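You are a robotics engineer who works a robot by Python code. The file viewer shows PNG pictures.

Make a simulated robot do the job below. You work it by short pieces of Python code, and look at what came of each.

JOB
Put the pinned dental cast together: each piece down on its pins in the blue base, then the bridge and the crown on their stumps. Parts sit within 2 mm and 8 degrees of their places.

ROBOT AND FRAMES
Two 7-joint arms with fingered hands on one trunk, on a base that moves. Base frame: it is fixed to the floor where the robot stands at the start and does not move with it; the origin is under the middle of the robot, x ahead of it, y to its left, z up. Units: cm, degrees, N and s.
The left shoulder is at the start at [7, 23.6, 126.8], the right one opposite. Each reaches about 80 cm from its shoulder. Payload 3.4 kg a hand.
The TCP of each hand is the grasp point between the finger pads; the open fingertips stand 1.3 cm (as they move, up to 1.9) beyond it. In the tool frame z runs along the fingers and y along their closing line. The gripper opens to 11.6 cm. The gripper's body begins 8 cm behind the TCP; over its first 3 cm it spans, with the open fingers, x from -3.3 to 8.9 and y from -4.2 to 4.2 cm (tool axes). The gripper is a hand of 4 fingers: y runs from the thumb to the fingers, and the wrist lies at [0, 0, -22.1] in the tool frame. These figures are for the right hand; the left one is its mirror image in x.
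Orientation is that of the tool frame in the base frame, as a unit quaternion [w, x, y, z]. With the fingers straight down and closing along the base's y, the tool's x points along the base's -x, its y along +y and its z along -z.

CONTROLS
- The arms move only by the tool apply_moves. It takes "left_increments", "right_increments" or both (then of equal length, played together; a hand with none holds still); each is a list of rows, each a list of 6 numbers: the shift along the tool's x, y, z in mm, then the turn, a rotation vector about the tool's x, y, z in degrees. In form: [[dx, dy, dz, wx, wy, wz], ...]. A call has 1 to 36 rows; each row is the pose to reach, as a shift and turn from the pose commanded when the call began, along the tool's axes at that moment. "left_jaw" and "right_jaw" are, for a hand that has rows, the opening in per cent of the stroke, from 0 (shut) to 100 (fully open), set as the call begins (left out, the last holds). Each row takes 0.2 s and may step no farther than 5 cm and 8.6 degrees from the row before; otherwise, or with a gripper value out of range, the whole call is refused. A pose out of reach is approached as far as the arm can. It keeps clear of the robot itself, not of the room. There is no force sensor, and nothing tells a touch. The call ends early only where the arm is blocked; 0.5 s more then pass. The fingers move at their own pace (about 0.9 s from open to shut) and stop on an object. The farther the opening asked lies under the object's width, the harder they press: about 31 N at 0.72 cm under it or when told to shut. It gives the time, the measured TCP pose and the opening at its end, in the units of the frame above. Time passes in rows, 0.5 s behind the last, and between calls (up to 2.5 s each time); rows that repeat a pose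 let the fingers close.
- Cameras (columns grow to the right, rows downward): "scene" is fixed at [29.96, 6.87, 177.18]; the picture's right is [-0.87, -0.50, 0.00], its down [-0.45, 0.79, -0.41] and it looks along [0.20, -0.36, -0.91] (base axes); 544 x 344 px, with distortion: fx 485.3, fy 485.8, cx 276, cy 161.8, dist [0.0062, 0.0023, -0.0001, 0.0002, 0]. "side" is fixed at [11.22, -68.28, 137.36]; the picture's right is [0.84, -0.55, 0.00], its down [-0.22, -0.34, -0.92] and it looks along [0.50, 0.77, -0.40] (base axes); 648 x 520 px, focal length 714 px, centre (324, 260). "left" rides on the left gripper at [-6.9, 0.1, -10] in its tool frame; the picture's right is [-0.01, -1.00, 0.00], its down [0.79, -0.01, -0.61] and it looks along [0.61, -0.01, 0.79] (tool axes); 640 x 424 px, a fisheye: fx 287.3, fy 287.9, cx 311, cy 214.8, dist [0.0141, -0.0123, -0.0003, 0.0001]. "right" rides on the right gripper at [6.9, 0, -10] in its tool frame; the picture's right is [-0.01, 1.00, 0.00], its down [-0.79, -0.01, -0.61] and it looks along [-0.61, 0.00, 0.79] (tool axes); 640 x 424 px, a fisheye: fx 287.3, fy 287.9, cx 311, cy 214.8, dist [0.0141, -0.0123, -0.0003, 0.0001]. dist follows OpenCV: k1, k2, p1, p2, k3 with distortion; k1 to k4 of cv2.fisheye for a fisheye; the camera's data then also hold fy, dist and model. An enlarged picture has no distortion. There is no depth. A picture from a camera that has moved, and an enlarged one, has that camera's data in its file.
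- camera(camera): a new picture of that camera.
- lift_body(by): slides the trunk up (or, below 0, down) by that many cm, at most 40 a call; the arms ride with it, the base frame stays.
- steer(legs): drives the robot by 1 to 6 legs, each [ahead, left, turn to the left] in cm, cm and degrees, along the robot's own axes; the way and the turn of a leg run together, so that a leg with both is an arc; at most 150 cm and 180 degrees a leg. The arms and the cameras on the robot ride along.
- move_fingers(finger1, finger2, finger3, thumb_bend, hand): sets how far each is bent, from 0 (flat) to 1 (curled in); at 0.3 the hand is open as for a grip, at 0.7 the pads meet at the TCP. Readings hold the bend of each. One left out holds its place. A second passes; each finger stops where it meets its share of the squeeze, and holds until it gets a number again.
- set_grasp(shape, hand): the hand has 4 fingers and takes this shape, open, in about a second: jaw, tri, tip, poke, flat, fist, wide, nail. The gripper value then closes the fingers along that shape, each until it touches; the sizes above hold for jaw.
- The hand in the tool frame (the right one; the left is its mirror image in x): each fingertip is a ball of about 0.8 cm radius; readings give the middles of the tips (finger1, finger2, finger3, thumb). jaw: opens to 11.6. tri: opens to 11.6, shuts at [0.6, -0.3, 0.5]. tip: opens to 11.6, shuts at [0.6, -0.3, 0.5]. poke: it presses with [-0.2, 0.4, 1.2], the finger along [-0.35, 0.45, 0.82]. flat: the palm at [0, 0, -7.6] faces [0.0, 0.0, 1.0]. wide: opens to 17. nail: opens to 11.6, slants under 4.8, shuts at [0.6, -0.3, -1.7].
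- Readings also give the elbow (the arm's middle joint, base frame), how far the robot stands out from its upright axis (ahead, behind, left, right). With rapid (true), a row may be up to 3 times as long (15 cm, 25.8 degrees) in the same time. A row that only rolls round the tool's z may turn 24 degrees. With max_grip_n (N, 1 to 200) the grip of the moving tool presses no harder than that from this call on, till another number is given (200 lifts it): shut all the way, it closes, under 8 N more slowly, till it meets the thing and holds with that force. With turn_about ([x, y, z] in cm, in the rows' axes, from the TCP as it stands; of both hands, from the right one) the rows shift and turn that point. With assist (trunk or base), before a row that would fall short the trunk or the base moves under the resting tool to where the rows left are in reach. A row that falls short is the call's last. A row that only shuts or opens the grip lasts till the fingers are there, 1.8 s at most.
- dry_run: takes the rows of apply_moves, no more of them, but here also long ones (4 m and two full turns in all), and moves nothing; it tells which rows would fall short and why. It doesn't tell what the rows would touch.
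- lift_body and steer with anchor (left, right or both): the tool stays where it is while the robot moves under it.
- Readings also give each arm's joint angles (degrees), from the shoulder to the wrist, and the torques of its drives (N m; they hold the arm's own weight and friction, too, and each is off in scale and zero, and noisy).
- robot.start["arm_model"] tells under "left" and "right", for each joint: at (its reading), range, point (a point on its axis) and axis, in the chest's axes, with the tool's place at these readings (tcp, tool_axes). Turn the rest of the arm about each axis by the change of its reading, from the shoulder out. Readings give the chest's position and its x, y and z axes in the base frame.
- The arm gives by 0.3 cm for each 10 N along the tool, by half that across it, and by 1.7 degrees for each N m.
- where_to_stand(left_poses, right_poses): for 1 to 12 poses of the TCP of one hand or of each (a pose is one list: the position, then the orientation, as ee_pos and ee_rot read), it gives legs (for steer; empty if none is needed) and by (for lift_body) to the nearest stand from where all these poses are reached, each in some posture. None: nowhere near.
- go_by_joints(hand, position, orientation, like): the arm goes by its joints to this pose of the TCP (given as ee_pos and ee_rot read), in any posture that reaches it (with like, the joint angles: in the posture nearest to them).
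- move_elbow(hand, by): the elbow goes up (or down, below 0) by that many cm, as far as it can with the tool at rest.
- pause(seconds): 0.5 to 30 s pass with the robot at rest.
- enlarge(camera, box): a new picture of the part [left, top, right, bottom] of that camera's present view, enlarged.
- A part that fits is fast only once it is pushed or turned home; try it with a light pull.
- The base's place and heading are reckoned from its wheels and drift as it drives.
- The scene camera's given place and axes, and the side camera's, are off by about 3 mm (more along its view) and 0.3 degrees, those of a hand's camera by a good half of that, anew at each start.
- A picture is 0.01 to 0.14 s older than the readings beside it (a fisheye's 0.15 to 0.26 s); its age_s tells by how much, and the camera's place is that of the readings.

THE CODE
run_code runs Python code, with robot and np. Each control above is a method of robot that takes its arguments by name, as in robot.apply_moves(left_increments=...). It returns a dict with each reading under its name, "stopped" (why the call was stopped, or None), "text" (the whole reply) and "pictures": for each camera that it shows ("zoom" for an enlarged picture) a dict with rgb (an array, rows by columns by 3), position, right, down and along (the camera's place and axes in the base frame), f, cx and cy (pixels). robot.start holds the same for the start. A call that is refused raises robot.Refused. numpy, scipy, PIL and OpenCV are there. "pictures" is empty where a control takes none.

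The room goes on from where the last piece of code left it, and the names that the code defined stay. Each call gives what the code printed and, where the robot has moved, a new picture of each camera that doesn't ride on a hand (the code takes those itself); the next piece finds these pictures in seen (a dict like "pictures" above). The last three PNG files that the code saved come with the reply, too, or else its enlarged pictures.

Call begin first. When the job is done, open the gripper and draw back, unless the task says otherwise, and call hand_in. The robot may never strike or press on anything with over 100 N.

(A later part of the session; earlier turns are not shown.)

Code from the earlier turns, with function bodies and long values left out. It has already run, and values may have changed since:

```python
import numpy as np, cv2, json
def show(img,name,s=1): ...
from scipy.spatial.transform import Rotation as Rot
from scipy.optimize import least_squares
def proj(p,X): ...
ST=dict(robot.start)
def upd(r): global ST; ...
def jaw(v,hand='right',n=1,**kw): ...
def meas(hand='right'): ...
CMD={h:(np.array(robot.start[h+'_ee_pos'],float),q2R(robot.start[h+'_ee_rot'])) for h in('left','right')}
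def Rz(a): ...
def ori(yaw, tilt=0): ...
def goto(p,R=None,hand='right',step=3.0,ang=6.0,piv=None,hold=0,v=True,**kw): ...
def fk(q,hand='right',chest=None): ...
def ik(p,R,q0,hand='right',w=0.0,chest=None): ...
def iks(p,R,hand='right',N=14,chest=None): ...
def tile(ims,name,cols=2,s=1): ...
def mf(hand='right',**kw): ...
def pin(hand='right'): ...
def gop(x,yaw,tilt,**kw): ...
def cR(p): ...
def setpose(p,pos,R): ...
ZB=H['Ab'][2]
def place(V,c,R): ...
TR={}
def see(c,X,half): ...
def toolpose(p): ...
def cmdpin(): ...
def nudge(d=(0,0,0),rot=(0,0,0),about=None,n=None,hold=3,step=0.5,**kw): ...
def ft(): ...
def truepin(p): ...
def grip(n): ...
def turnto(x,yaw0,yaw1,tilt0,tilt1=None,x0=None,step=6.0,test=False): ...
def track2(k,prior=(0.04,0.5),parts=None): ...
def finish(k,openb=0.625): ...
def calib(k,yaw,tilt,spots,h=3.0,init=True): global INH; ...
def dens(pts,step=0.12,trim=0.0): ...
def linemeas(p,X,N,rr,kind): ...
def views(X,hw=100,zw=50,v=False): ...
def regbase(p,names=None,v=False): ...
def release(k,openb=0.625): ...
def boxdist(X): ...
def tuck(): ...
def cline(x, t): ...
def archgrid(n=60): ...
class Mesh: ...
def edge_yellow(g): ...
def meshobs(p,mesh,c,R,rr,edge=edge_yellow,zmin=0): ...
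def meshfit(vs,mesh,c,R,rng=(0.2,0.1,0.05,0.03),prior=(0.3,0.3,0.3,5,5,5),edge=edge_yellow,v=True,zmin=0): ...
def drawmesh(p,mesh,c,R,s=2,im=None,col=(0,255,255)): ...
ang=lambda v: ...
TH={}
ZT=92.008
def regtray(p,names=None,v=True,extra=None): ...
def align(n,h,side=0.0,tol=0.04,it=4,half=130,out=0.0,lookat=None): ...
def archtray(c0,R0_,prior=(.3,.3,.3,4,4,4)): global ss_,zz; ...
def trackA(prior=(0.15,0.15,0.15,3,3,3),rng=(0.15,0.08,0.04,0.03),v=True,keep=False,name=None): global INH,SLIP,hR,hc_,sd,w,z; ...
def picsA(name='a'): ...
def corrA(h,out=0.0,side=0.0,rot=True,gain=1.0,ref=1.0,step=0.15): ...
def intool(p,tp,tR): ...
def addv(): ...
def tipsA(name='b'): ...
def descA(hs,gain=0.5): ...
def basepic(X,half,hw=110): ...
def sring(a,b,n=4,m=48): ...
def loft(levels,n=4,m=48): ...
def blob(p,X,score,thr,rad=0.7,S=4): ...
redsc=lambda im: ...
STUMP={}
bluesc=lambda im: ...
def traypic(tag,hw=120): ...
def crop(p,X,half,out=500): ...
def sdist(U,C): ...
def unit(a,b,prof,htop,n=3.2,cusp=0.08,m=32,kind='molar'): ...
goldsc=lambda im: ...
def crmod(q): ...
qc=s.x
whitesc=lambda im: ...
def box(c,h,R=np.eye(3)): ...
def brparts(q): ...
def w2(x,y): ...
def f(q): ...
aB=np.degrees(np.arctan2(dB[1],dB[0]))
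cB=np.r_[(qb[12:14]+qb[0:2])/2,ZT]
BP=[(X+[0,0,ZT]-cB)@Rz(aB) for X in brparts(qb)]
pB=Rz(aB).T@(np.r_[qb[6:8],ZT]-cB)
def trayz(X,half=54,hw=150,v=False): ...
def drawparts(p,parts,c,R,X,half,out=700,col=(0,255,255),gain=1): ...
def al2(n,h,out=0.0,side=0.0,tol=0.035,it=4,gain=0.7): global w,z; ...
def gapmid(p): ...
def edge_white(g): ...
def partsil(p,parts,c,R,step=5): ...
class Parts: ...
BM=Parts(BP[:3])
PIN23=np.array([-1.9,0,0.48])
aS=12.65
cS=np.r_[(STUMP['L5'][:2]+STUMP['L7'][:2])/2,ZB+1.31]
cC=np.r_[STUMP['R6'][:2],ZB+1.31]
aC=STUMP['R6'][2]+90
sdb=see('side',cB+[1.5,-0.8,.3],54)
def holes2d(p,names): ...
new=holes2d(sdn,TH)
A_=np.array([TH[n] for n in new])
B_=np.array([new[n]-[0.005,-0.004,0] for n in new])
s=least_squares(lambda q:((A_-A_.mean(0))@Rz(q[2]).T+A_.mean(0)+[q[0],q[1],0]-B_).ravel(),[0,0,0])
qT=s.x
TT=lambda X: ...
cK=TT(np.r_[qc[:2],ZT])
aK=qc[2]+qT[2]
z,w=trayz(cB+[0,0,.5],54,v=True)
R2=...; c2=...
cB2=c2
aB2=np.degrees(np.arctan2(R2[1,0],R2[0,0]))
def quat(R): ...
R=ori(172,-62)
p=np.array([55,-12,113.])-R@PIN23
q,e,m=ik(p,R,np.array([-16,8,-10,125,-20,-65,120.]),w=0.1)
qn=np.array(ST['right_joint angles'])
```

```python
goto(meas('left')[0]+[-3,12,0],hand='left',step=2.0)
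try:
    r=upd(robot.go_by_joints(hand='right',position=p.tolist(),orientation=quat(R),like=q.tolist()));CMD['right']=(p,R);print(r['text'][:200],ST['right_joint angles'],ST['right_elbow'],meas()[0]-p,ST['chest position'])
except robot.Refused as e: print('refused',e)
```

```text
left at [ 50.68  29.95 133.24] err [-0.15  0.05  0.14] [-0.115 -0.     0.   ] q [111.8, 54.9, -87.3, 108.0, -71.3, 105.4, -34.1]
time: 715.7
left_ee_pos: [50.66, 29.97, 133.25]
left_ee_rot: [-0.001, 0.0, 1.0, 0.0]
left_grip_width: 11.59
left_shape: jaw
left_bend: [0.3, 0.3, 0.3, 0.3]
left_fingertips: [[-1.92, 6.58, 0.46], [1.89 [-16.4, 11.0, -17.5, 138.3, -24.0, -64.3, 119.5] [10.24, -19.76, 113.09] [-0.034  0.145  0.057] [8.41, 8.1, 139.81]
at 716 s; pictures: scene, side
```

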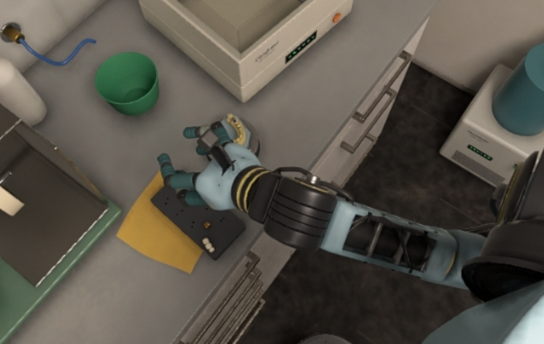

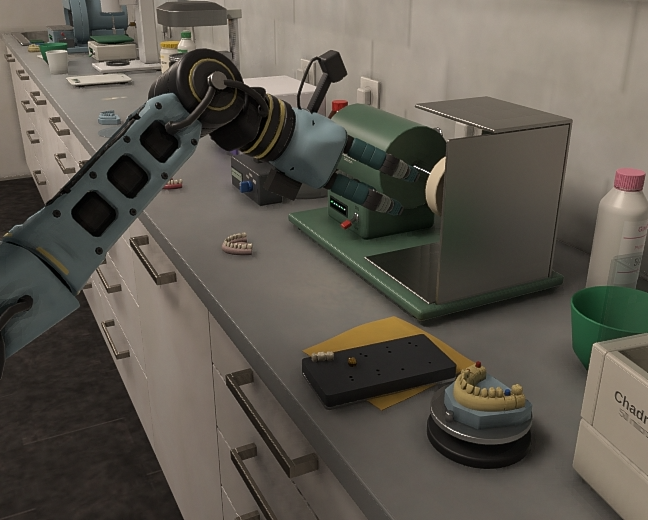

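```python
upd(robot.lift_body(by=-10));CMD['right']=meas('right');CMD['left']=meas('left');print(ST['chest position'])
PIN=PIN23.copy();TL=-62
gop([54.0,-10.0,99.0],180+aB2,TL,step=1.0,hold=3)
upd(robot.move_fingers(hand='right',finger1=0.45,thumb_bend=0.45,finger2=0.6,finger3=0.6))
CAL={}
for b in(0.62,0.64,0.66,0.68,0.70,0.72):
    upd(robot.move_fingers(hand='right',finger2=b,finger3=b));upd(robot.pause(seconds=0.5))
    zf=see('right',pin(),60);CAL[b]=zf;print(b,ST['right_fingertips'][1:3],ST['right_bend'])
    if b==0.66: sdf=see('side',pin()+[-2,1,1.5],54);wf=see('right',np.array([55,-10,ZT]),170)
tile([CAL[0.64],CAL[0.68],CAL[0.72],wf,sdf],'a',3)
```

```text
[8.48, 8.13, 129.75]
right at [ 54.45 -10.16 100.7 ] err [ 0.022  0.029 -0.203] [-0.065  0.287  0.017] q [-18.1, -2.7, -26.0, 126.7, -53.5, -64.9, 135.7]
0.62 [[-1.9, 2.0, 0.48], [-1.98, -1.98, 0.5]] [0.45, 0.62, 0.62, 0.45]
0.64 [[-1.91, 1.67, 0.5], [-1.9, -1.64, 0.55]] [0.45, 0.64, 0.64, 0.45]
0.66 [[-1.87, 1.47, 0.47], [-1.89, -1.45, 0.51]] [0.45, 0.66, 0.66, 0.45]
0.68 [[-1.91, 1.09, 0.49], [-1.98, -1.12, 0.52]] [0.45, 0.68, 0.68, 0.45]
0.7 [[-1.87, 0.81, 0.45], [-1.88, -0.81, 0.51]] [0.45, 0.7, 0.7, 0.45]
0.72 [[-1.91, 0.68, 0.33], [-1.95, -0.73, 0.31]] [0.45, 0.71, 0.71, 0.45]
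at 729 s; pictures: scene, side, a.png
```

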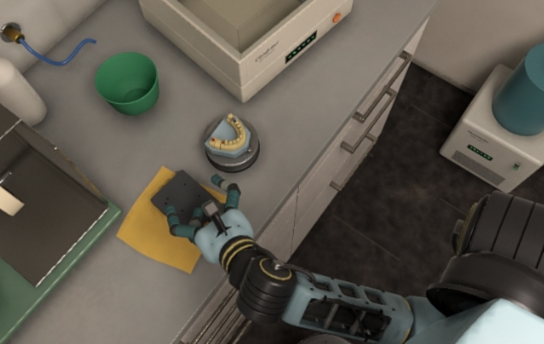

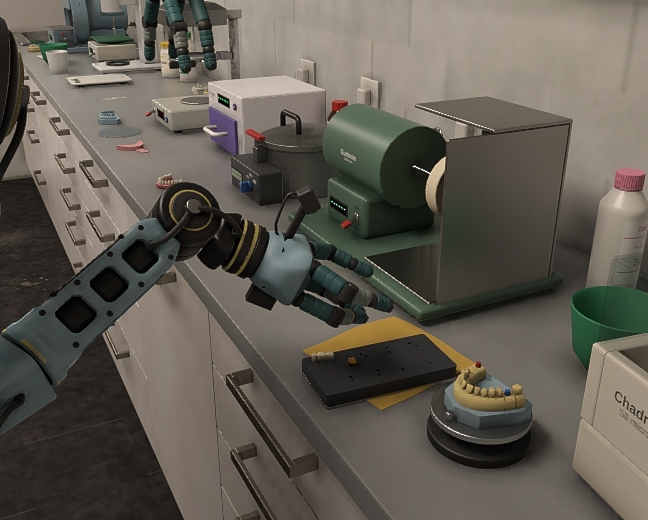

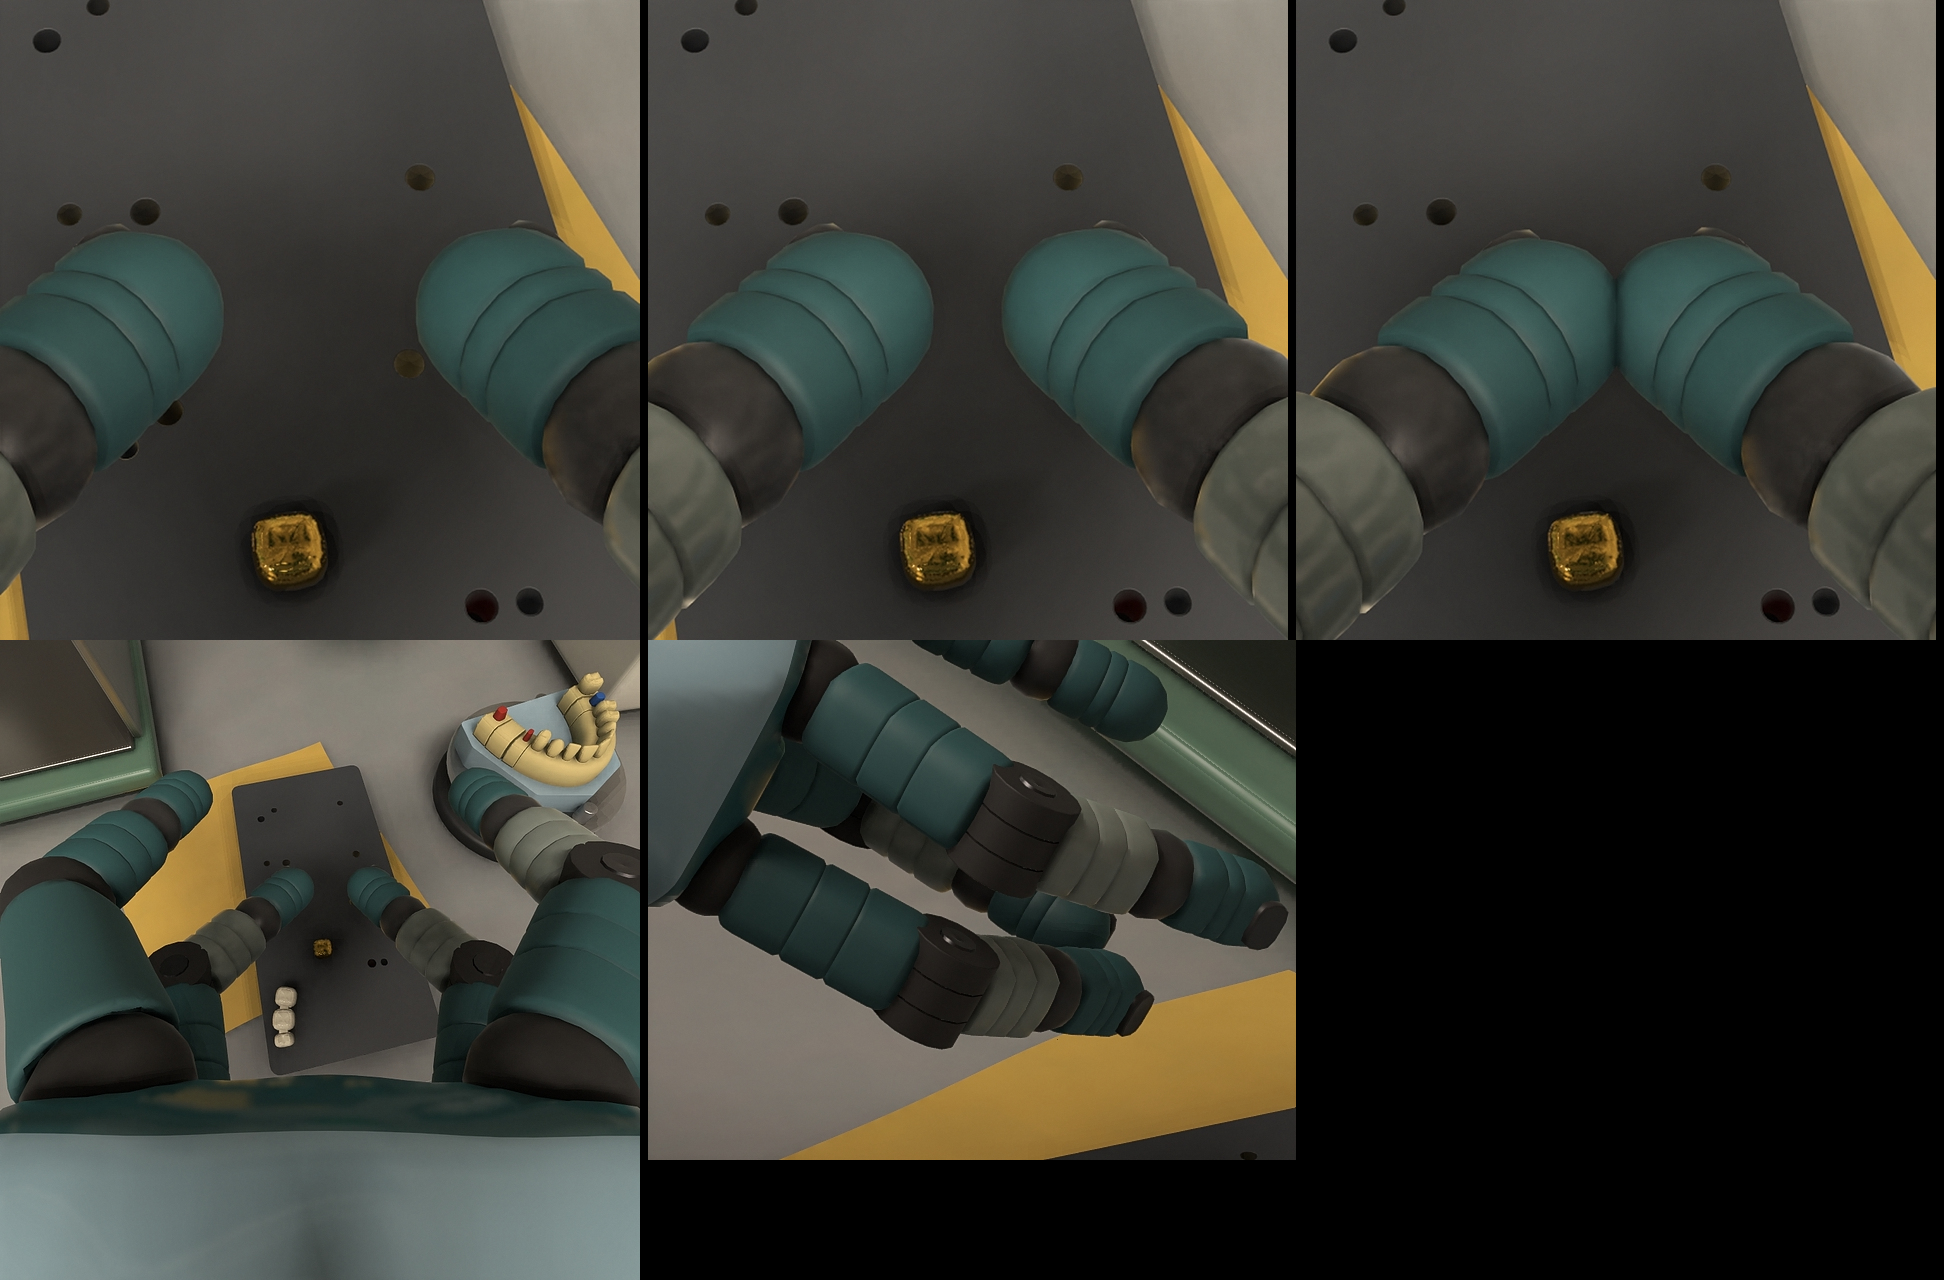

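```python
print([gapmid(CAL[b]) for b in(0.64,0.66,0.68)])
mf(finger2=0.63,finger3=0.63)
TR['bridge']=(cB2*[1,1,0]+[0,0,ZT]+Rz(aB2)@pB,aB2)
def trayz(X,half=54,hw=130,v=False):
    w=regtray(see('right',np.array([55.0,-9.5,ZT])*0.6+0.4*np.array(X),hw),v=v);return setpose(see('right',X,half),w['position'],cR(w)),w
gop(TR['bridge'][0]+[0,0,2.6],180+aB2,TL,step=0.7,hold=3)
al2('bridge',2.2,it=2)
c2,R2=meshfit([z,sdb],BM,cB2,Rz(aB2),(0.15,0.08,0.04,0.03),(0.3,0.3,0.003,0.1,0.1,5),edge=edge_white);print(c2-cB2,np.degrees(Rot.from_matrix(Rz(aB2).T@R2).as_rotvec()))
sd=see('side',cB2+[0,0,1],54)
tile([w,drawparts(z,BP[:3],cB2,Rz(aB2),cB2+[0,0,.4],2.6,640),sd],'a',3)
```

```text
[(np.float64(-0.8800000000000283), np.float64(0.9299999999999331), np.float64(0.024999999999952394)), (np.float64(-0.5900000000000345), np.float64(0.6399999999999393), np.float64(0.024999999999952394)), (np.float64(-0.3000000000000407), np.float64(0.35499999999994536), np.float64(0.02749999999995234))]
{'finger2': 0.63, 'finger3': 0.63} w 7.32 [[1.91, 4.43, 0.46], [-1.87, 1.77, 0.37], [-1.87, -1.74, 0.41], [1.91, -4.42, 0.51]] [0.45, 0.64, 0.63, 0.45]
right at [51.72 -6.48 96.45] err [ 0.123 -0.084 -0.061] [-0.065  0.287  0.017] q [-22.9, -3.0, -32.0, 119.9, -64.2, -62.3, 147.8]
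pinch in part frame [0.038 0.085 2.575] read h 2.54 cmd 2.6 tq -1.73 0.4 tipz [0.46, 0.46, 0.45, 0.51]
pinch in part frame [-0.004 -0.059  2.189] read h 2.14 cmd 2.22 tq -1.67 0.38 tipz [0.46, 0.46, 0.45, 0.51]
meshfit [(175, 0.005, 0.008), (196, 0.005, 0.015)]
[-0.012 -0.004 -0.002] [-0.01   0.004  0.138]
at 736 s; pictures: scene, side, a.png
```

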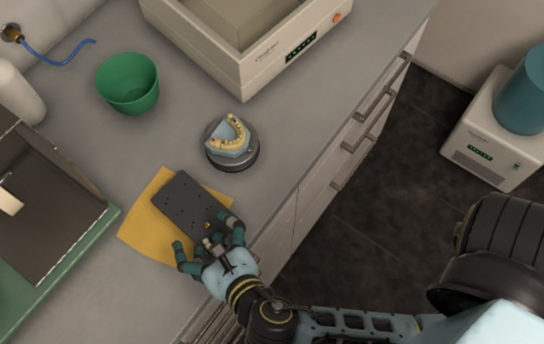

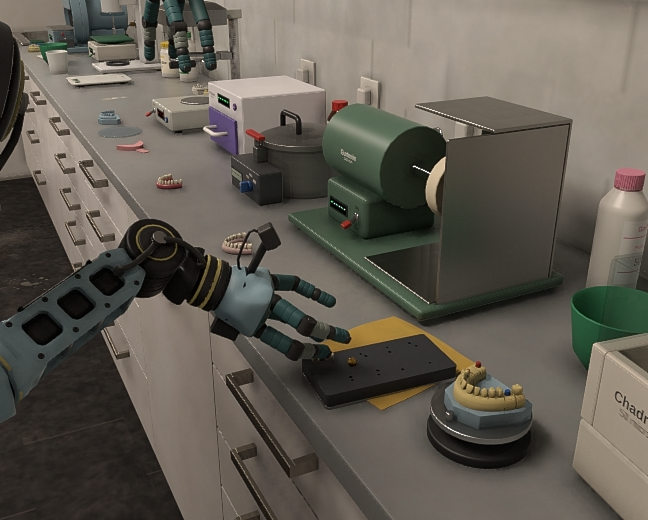

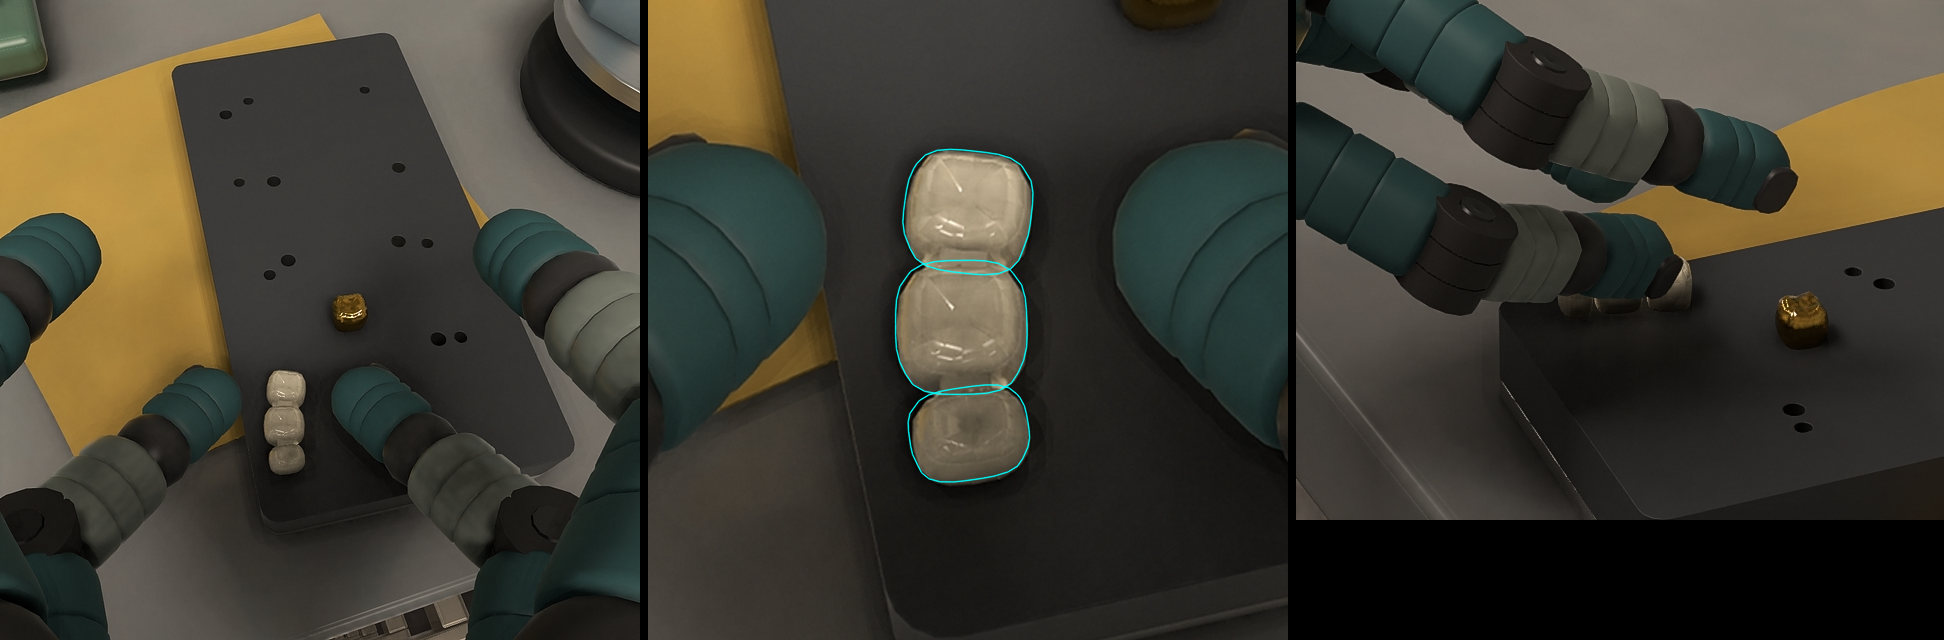

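```python
PIN[1]=0.025
def al2(n,h,out=0.0,side=0.0,tol=0.035,it=4,gain=0.7):
    global z,w
    c,a=TR[n]
    for k in range(it):
        upd(robot.pause(seconds=0.8));z,w=trayz(c+[0,0,.5],54);d=Rz(a).T@(truepin(z)-c)
        print('pinch in part frame',d,'read h',round(pin()[2]-c[2],2),'cmd',round(cmdpin()[2]-c[2],2),'tq',ST['right_joint torques']);e=np.array([out,side,h])-d
        if np.abs(e).max()<tol or k==it-1: break
        nudge(Rz(a)@e*(1 if k==0 else gain),step=0.3)
    return d
al2('bridge',1.15,it=3)
mf(finger2=0.645,finger3=0.645)
d=al2('bridge',0.86,it=5,tol=0.03)
print(gapmid(z),np.degrees(Rot.from_matrix(toolpose(z)[1]@ori(180+aB2,TL).T).as_rotvec())@Rz(aB2))
sd=see('side',cB2+[0,0,1],54)
tile([drawparts(z,BP[:3],cB2,Rz(aB2),cB2+[0,0,.4],2.6,640),np.clip(crop(sd,cB2+[0,0,.5],3,640)[0]*1.6,0,255).astype(np.uint8)],'a',2)
```

```text
pinch in part frame [-0.004 -0.084  2.188] read h 2.14 cmd 2.22 tq [1.96, -3.28, -1.73, 4.89, -0.51, 0.37, -0.03]
pinch in part frame [-0.015  0.037  1.126] read h 1.16 cmd 1.19 tq [2.0, -3.34, -1.71, 4.91, -0.56, 0.36, -0.03]
pinch in part frame [ 0.008 -0.013  1.157] read h 1.17 cmd 1.2 tq [1.98, -3.17, -1.69, 4.95, -0.54, 0.35, -0.03]
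{'finger2': 0.645, 'finger3': 0.645} w 7.32 [[1.91, 4.43, 0.46], [-1.87, 1.73, 0.37], [-1.89, -1.68, 0.36], [1.91, -4.42, 0.51]] [0.45, 0.64, 0.64, 0.45]
pinch in part frame [ 0.008 -0.017  1.15 ] read h 1.16 cmd 1.2 tq [2.04, -3.14, -1.68, 4.89, -0.53, 0.36, -0.03]
pinch in part frame [0.003 0.022 0.914] read h 0.82 cmd 0.91 tq [1.98, -3.28, -1.72, 4.91, -0.54, 0.36, -0.03]
pinch in part frame [ 0.018 -0.025  0.847] read h 0.9 cmd 0.88 tq [1.85, -3.21, -1.71, 4.92, -0.54, 0.33, -0.03]
(np.float64(-0.8900000000000281), np.float64(0.9249999999999332), np.float64(0.017499999999952554)) [-0.139  0.169  0.093]
at 746 s; pictures: scene, side, a.png
```

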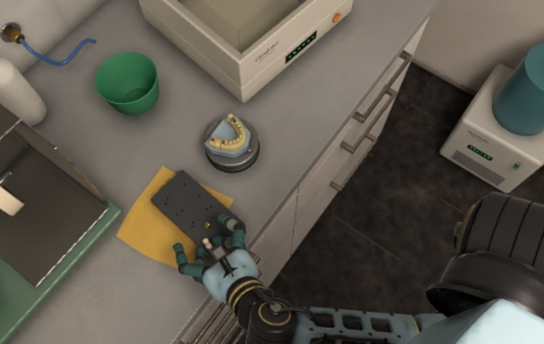

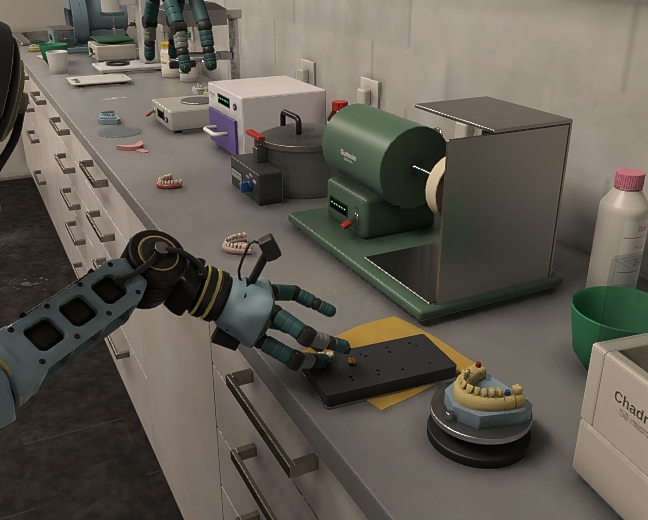

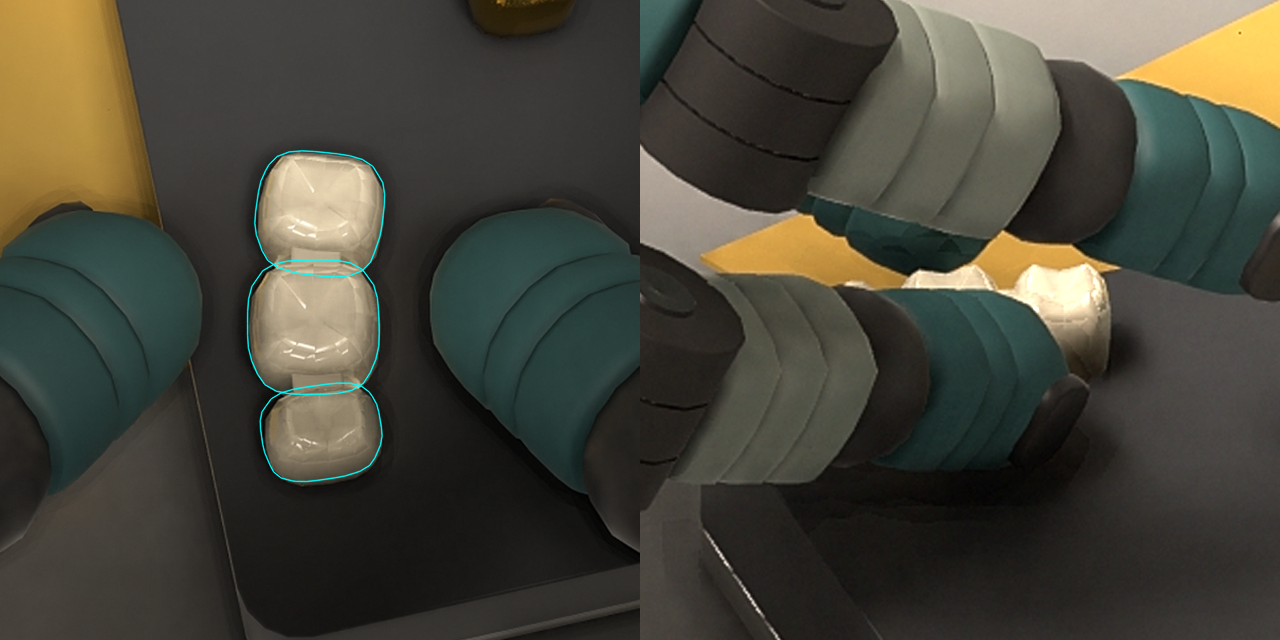

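```python
nudge(Rz(aB2)@[0,0.01,-0.05]);d=al2('bridge',0,it=1)
grip(5);ims=[]
for b in(0.66,0.67,0.682):
    upd(robot.move_fingers(hand='right',finger2=b,finger3=b));d=al2('bridge',0,it=1);print(b,ST['right_fingertips'][1:3],gapmid(z))
    ims.append(drawparts(z,BP[:3],cB2,Rz(aB2),cB2+[0,0,.4],2.2,600))
tile(ims,'a',3)
```

```text
pinch in part frame [-0.006 -0.006  0.823] read h 0.87 cmd 0.83 tq [1.86, -3.58, -1.81, 4.62, -0.37, 0.34, -0.01]
pinch in part frame [-0.006 -0.01   0.844] read h 0.81 cmd 0.83 tq [1.5, -3.2, -1.89, 4.29, -0.21, 0.32, 0.01]
0.66 [[-1.92, 1.41, 0.52], [-1.91, -1.37, 0.42]] (np.float64(-0.5900000000000345), np.float64(0.6099999999999399), np.float64(0.009999999999952713))
pinch in part frame [0.004 0.026 0.827] read h 0.8 cmd 0.83 tq [1.39, -3.04, -1.55, 4.53, -0.4, 0.12, -0.03]
0.67 [[-1.87, 1.33, 0.47], [-1.83, -1.23, 0.38]] (np.float64(-0.5100000000000362), np.float64(0.49999999999994227), np.float64(-0.005000000000046967))
pinch in part frame [-0.01   0.021  0.849] read h 0.82 cmd 0.83 tq [1.25, -3.23, -1.54, 4.2, -0.28, 0.1, -0.01]
0.682 [[-1.92, 1.26, 0.5], [-1.93, -1.0, 0.37]] (np.float64(-0.33500000000003993), np.float64(0.4099999999999442), np.float64(0.03749999999995213))
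at 755 s; pictures: scene, side, a.png
```

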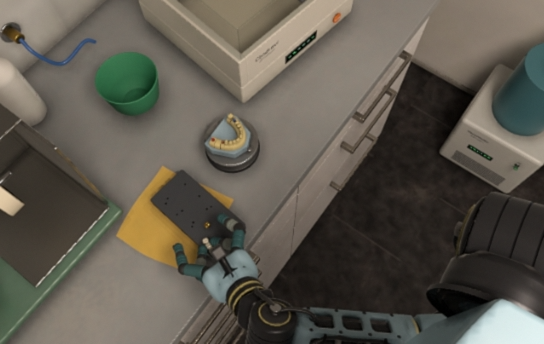

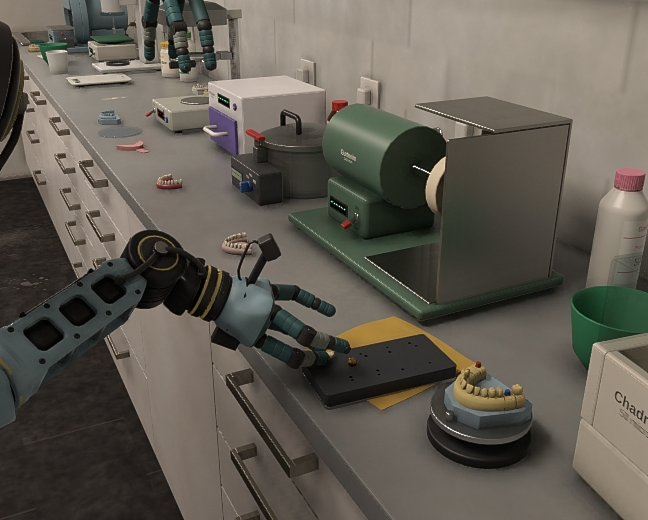

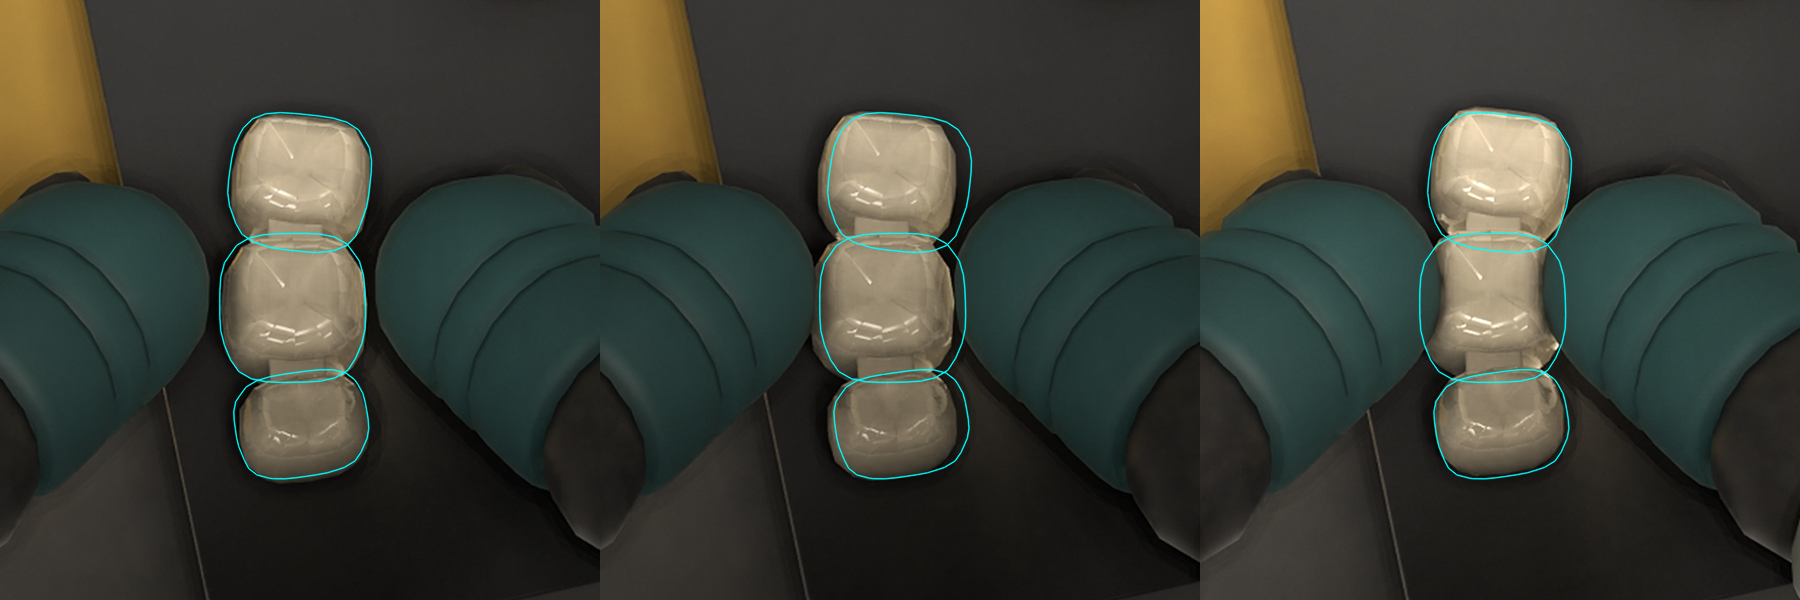

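```python
Z2=z;tp,tR=toolpose(z)
c2,R2=meshfit([z],BM,cB2,Rz(aB2),(0.1,0.05,0.03),(0.2,0.2,0.003,0.1,0.1,5),edge=edge_white)
INH=(tR.T@(c2-tp),tR.T@R2)
nudge((0,0,0.5),step=0.1);d=al2('bridge',0,it=1);sd=see('side',cB2+[0,0,1],54);print(ST['right_fingertips'][1:3],gapmid(z))
tp,tR=toolpose(z);c3,R3=tp+tR@INH[0],tR@INH[1]
ims=[drawparts(z,BP[:3],c3,R3,c3+[0,0,.4],2.2,600),drawparts(sd,BP[:3],c3,R3,c3+[0,0,.4],2.2,600,gain=1.5)]
upd(robot.pause(seconds=4));d=al2('bridge',0,it=1);print(gapmid(z));tp,tR=toolpose(z);c3,R3=tp+tR@INH[0],tR@INH[1]
ims.append(drawparts(z,BP[:3],c3,R3,c3+[0,0,.4],2.2,600))
tile(ims,'a',3)
```

```text
meshfit [(138, 0.005, 0.009)]
pinch in part frame [0.016 0.013 1.286] read h 1.24 cmd 1.33 tq [1.98, -3.23, -1.7, 4.92, -0.55, 0.38, -0.04]
[[-1.92, 1.26, 0.5], [-1.93, -1.12, 0.51]] (np.float64(-0.31500000000004036), np.float64(0.44499999999994344), np.float64(0.06499999999995154))
pinch in part frame [0.015 0.012 1.281] read h 1.24 cmd 1.33 tq [1.98, -3.27, -1.72, 4.92, -0.54, 0.37, -0.01]
(np.float64(-0.32000000000004025), np.float64(0.44499999999994344), np.float64(0.062499999999951594))
at 763 s; pictures: scene, side, a.png
```

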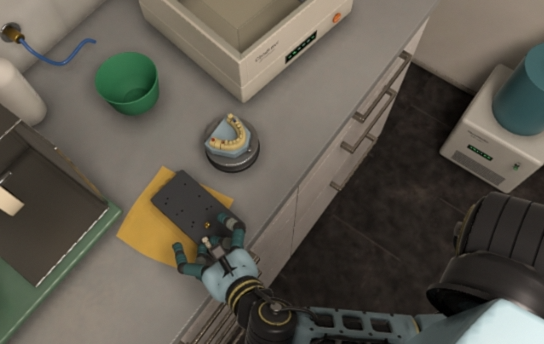

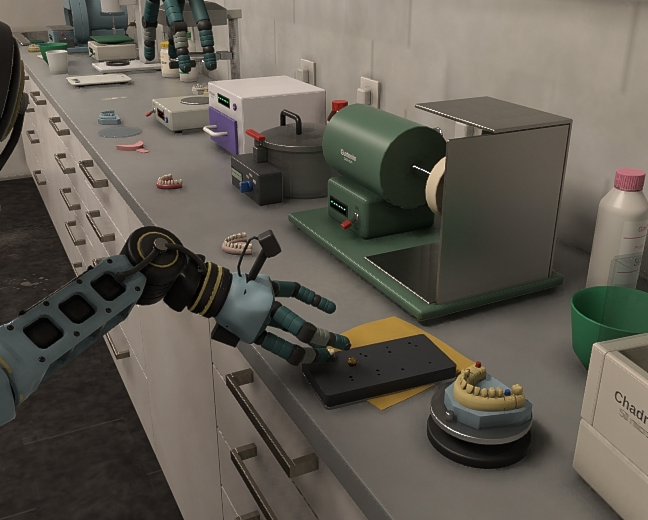

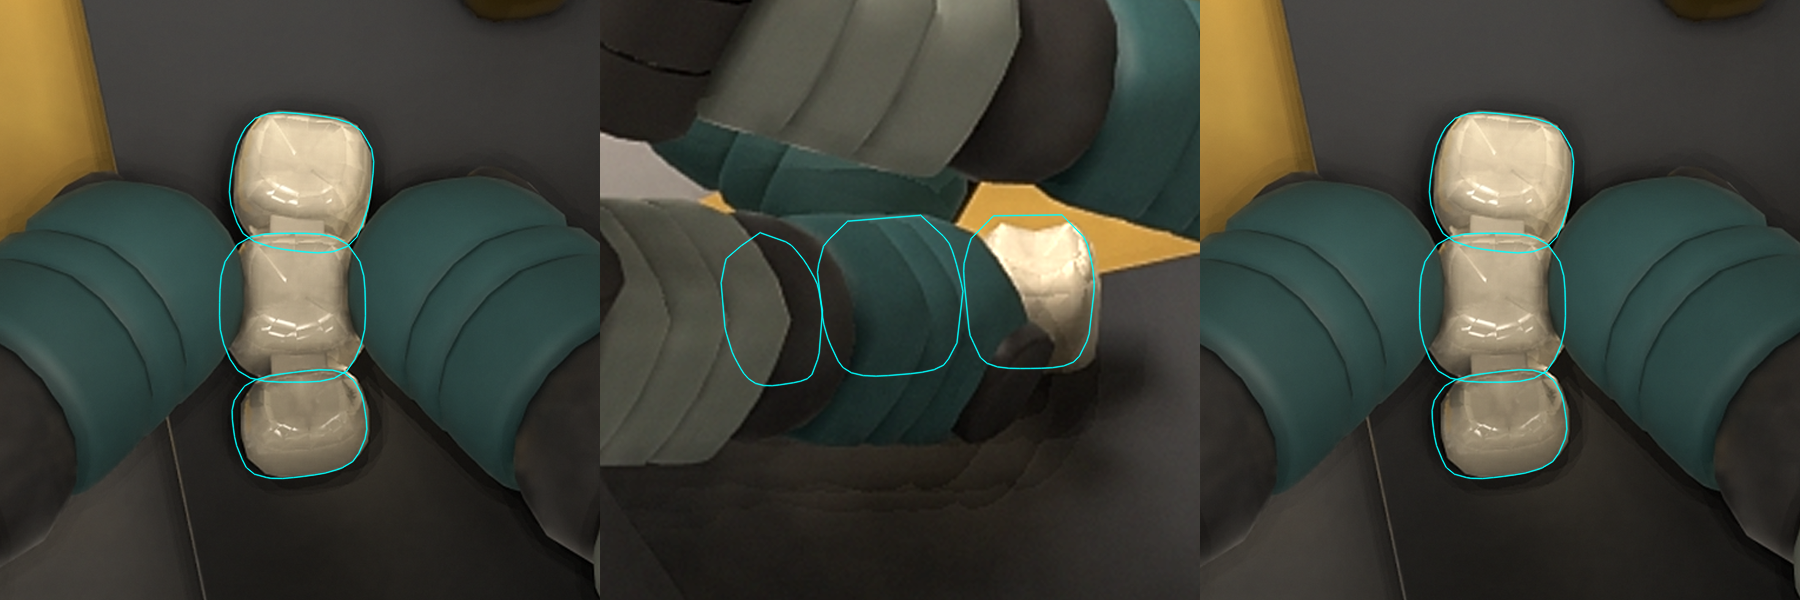

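```python
def fitin(zs,sds,I0,prior=(0.1,0.1,0.1,3,3,3),mesh=None,edge=None,v=True):
    V=[intool(p,*toolpose(p)) for p in zs]+[intool(s_,*toolpose(p)) for p,s_ in sds]
    return meshfit(V,BM if mesh is None else mesh,I0[0],I0[1],(0.12,0.06,0.03,0.03),prior,edge=edge_white if edge is None else edge,zmin=-1e9,v=v)
def dI(I1,I0): return (I0[1].T@(I1[0]-I0[0])).round(3),np.degrees(Rot.from_matrix(I0[1].T@I1[1]).as_rotvec()).round(1)
INH0=INH
print('on tray',dI(fitin([Z2],[],INH0),INH0));print('lifted',dI(fitin([z],[],INH0),INH0));print('lifted+side',dI(fitin([z],[(z,sd)],INH0),INH0))
nudge((0,0,0.9),step=0.2);nudge((5.0,-3.0,0),step=0.4);upd(robot.pause(seconds=0.8))
mf(finger1=0.36,thumb_bend=0.36)
tp,tR=meas();X=tp+tR@INH[0];z,w=trayz(X+[0,0,.4]);sd=see('side',X+[0,0,.4],54)
print('moved',dI(fitin([z],[],INH0),INH0),gapmid(z));I1=fitin([z],[(z,sd)],INH0);print('moved+side',dI(I1,INH0))
tp,tR=toolpose(z);c3,R3=tp+tR@I1[0],tR@I1[1]
tile([drawparts(z,BP[:3],c3,R3,c3+[0,0,.4],2.2,700),drawparts(sd,BP[:3],c3,R3,c3+[0,0,.4],2.2,700,gain=1.5)],'a')
```

```text
meshfit [(142, 0.004, 0.008)]
on tray (array([ 0.03 ,  0.002, -0.054]), array([ 0.3, -1.9,  0. ]))
meshfit [(142, 0.005, 0.009)]
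lifted (array([ 0.049, -0.027, -0.082]), array([-0.4, -1.3,  0.7]))
meshfit [(140, 0.004, 0.008), (64, 0.0, 0.018)]
lifted+side (array([ 0.06 , -0.029, -0.103]), array([-0.6, -1.8,  0.7]))
{'finger1': 0.36, 'thumb_bend': 0.36} w 9.41 [[1.92, 5.32, 0.47], [-1.92, 1.26, 0.5], [-1.9, -1.17, 0.46], [1.89, -5.74, 0.5]] [0.39, 0.67, 0.68, 0.36]
meshfit [(130, 0.003, 0.006)]
moved (array([ 0.022,  0.011, -0.065]), array([-1. , -1.1,  2.9])) (np.float64(-0.3650000000000393), np.float64(0.42499999999994387), np.float64(0.029999999999952287))
meshfit [(134, 0.001, 0.008), (53, -0.003, 0.014)]
moved+side (array([ 0.039,  0.009, -0.099]), array([-1.2, -0.9,  2.9]))
at 770 s; pictures: scene, side, a.png
```

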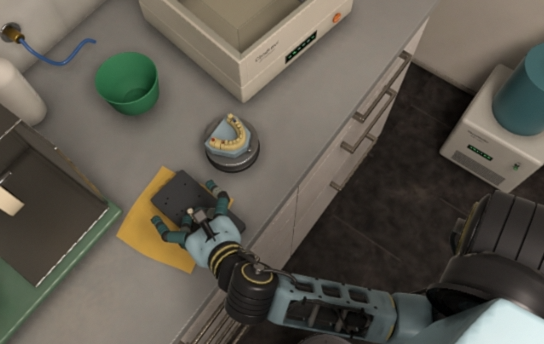

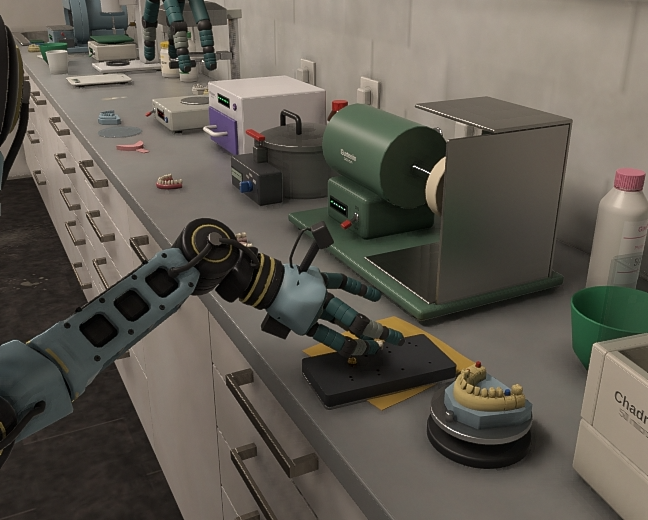

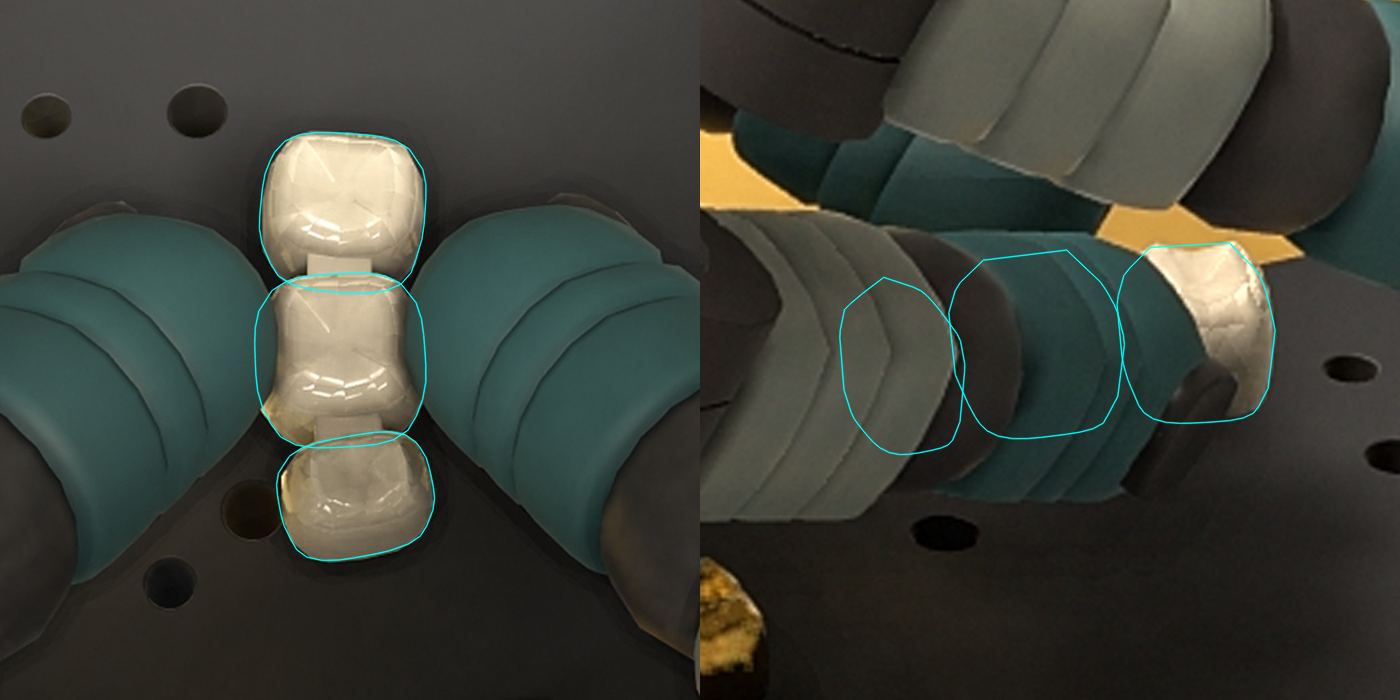

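```python
def chk(tag):
    global z,w
    upd(robot.pause(seconds=0.6));tp,tR=meas();X=tp+tR@INH[0];z=see('right',X+[0,0,.4],54);print(tag,dI(fitin([z],[],I1,v=False),INH0),np.round(gapmid(z),3))
chk('t0');upd(robot.pause(seconds=6));chk('t6')
nudge((0,0,1.0),step=0.5,hold=0);nudge((0,-1,-1.0),step=0.5,hold=0);nudge((0,1,0.0),step=0.5);chk('shake')
upd(robot.pause(seconds=4));chk('t4')
show(z,'a')
turnto([57.0,-18.0,100.0],180+aB2,180+aS-2.9,TL,test=True)
```

```text
t0 (array([ 0.041,  0.009, -0.105]), array([-1.1, -1.9,  3. ])) [-0.37   0.425  0.027]
t6 (array([ 0.041,  0.01 , -0.102]), array([-1.1, -1.8,  3. ])) [-0.37   0.425  0.027]
shake (array([ 0.047, -0.027, -0.097]), array([-0.7, -1. ,  0.9])) [-0.31  0.43  0.06]
t4 (array([ 0.047, -0.026, -0.097]), array([-0.8, -1.1,  0.9])) [-0.31  0.43  0.06]
every row is in reach
right fingertips at the last pose, as now bent (base frame): [[59.8, -23.3, 103.3], [57.3, -19.2, 99.9], [56.9, -16.9, 99.9], [57.9, -12.1, 103.3]]
at 786 s; pictures: scene, side, a.png
```

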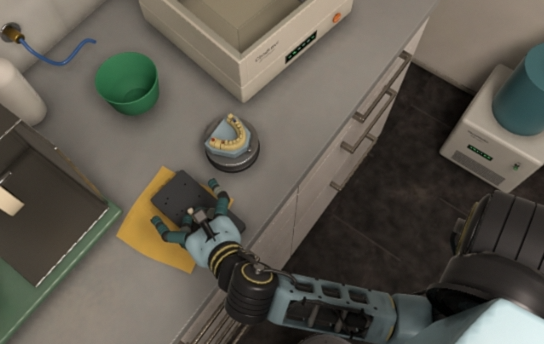

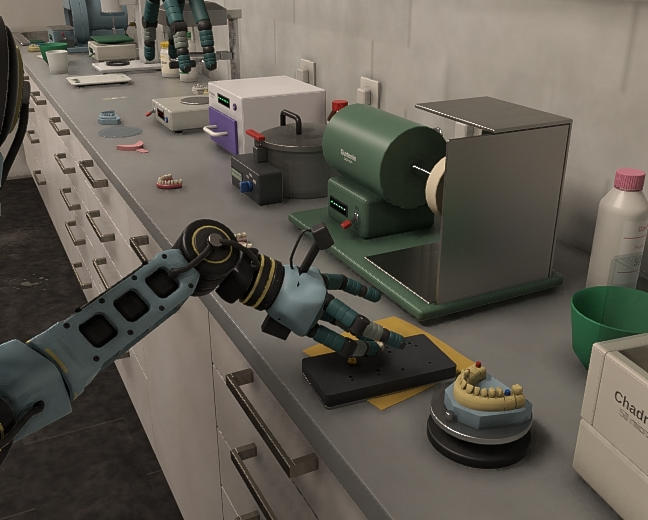

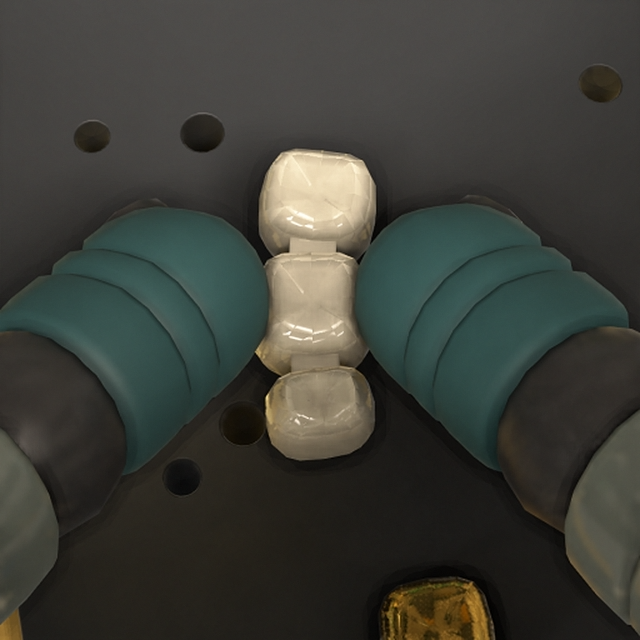

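```python
INH=fitin([z],[],I1)
x=cmdpin();gop([x[0],x[1],100.0],180+aB2,TL,step=0.6,hold=1)
turnto([58.0,-17.0,100.0],180+aB2,180+aS-1.5,TL,step=3.0)
tgt=cS+Rz(aS)@pB
gop([tgt[0],tgt[1],99.6],180+aS-1.5,TL,step=0.6,hold=3)
def stumpmesh(k):
    q=STUMP[k];return place(loft([(q[3],q[4],1.31),(q[5],q[6],q[7]-0.04),(q[5]-0.03,q[6]-0.03,q[7])],q[8]).reshape(-1,3),[q[0],q[1],ZB],Rz(q[2]))
upd(robot.pause(seconds=1.0));tp,tR=meas();X=tp+tR@INH[0]
w,det=regbase(see('right',np.array([58.5,-25.0,ZB]),100),v=True);z=setpose(see('right',X,60),w['position'],cR(w));sd=see('side',X+[0,0,-.5],54)
INH=fitin([z],[],INH);print(dI(INH,INH0));tp,tR=toolpose(z);hc_,hR=tp+tR@INH[0],tR@INH[1]
print(Rz(aS).T@(hc_-cS),np.degrees(Rot.from_matrix(Rz(aS).T@hR).as_rotvec()))
def drawall(p,X,half,parts,out=640,gain=1.0,stumps=('L5','L7','R6')):
    im=drawparts(p,parts,hc_,hR,X,half,out,gain=gain);_,M=crop(p,X,half,out)
    for k in stumps:
        U=proj(p,stumpmesh(k))@M[:,:2].T+M[:,2];cv2.polylines(im,[cv2.convexHull((U*16).astype(np.int32))],True,(0,255,0),1,cv2.LINE_AA,4)
    return im
tile([w,drawall(z,X,2.8,BP[:3]),drawall(sd,X+[0,0,-.5],3.5,BP[:3],gain=1.3)],'a',3)
```

```text
meshfit [(124, 0.001, 0.006)]
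right at [ 56.59  -9.4  101.84] err [ 0.03  -0.003 -0.063] [-0.047  0.183  0.183] q [-13.0, -5.0, -25.7, 123.7, -52.4, -66.7, 133.3]
at [ 57.992 -16.853  99.898] [-17.8, 37.1, -2.9, 129.1, 16.9, -42.9, 109.8] [11.14, -31.83, 107.96]
right at [ 59.79 -22.8  101.37] err [ 0.005 -0.005 -0.133] [-0.252  0.087 -0.053] q [-20.1, 46.6, 3.5, 122.3, 29.7, -34.4, 106.9]
regbase holes 0 line 0 edge 96 [ 0.093 -0.025 -0.001  0.089  0.074  0.214]
meshfit [(18, -0.004, 0.015)]
(array([ 0.057, -0.054, -0.088]), array([-1. , -0.6,  2.8]))
[ 0.176 -0.122  1.994] [-0.952 -0.52   0.531]
at 796 s; pictures: scene, side, a.png
```

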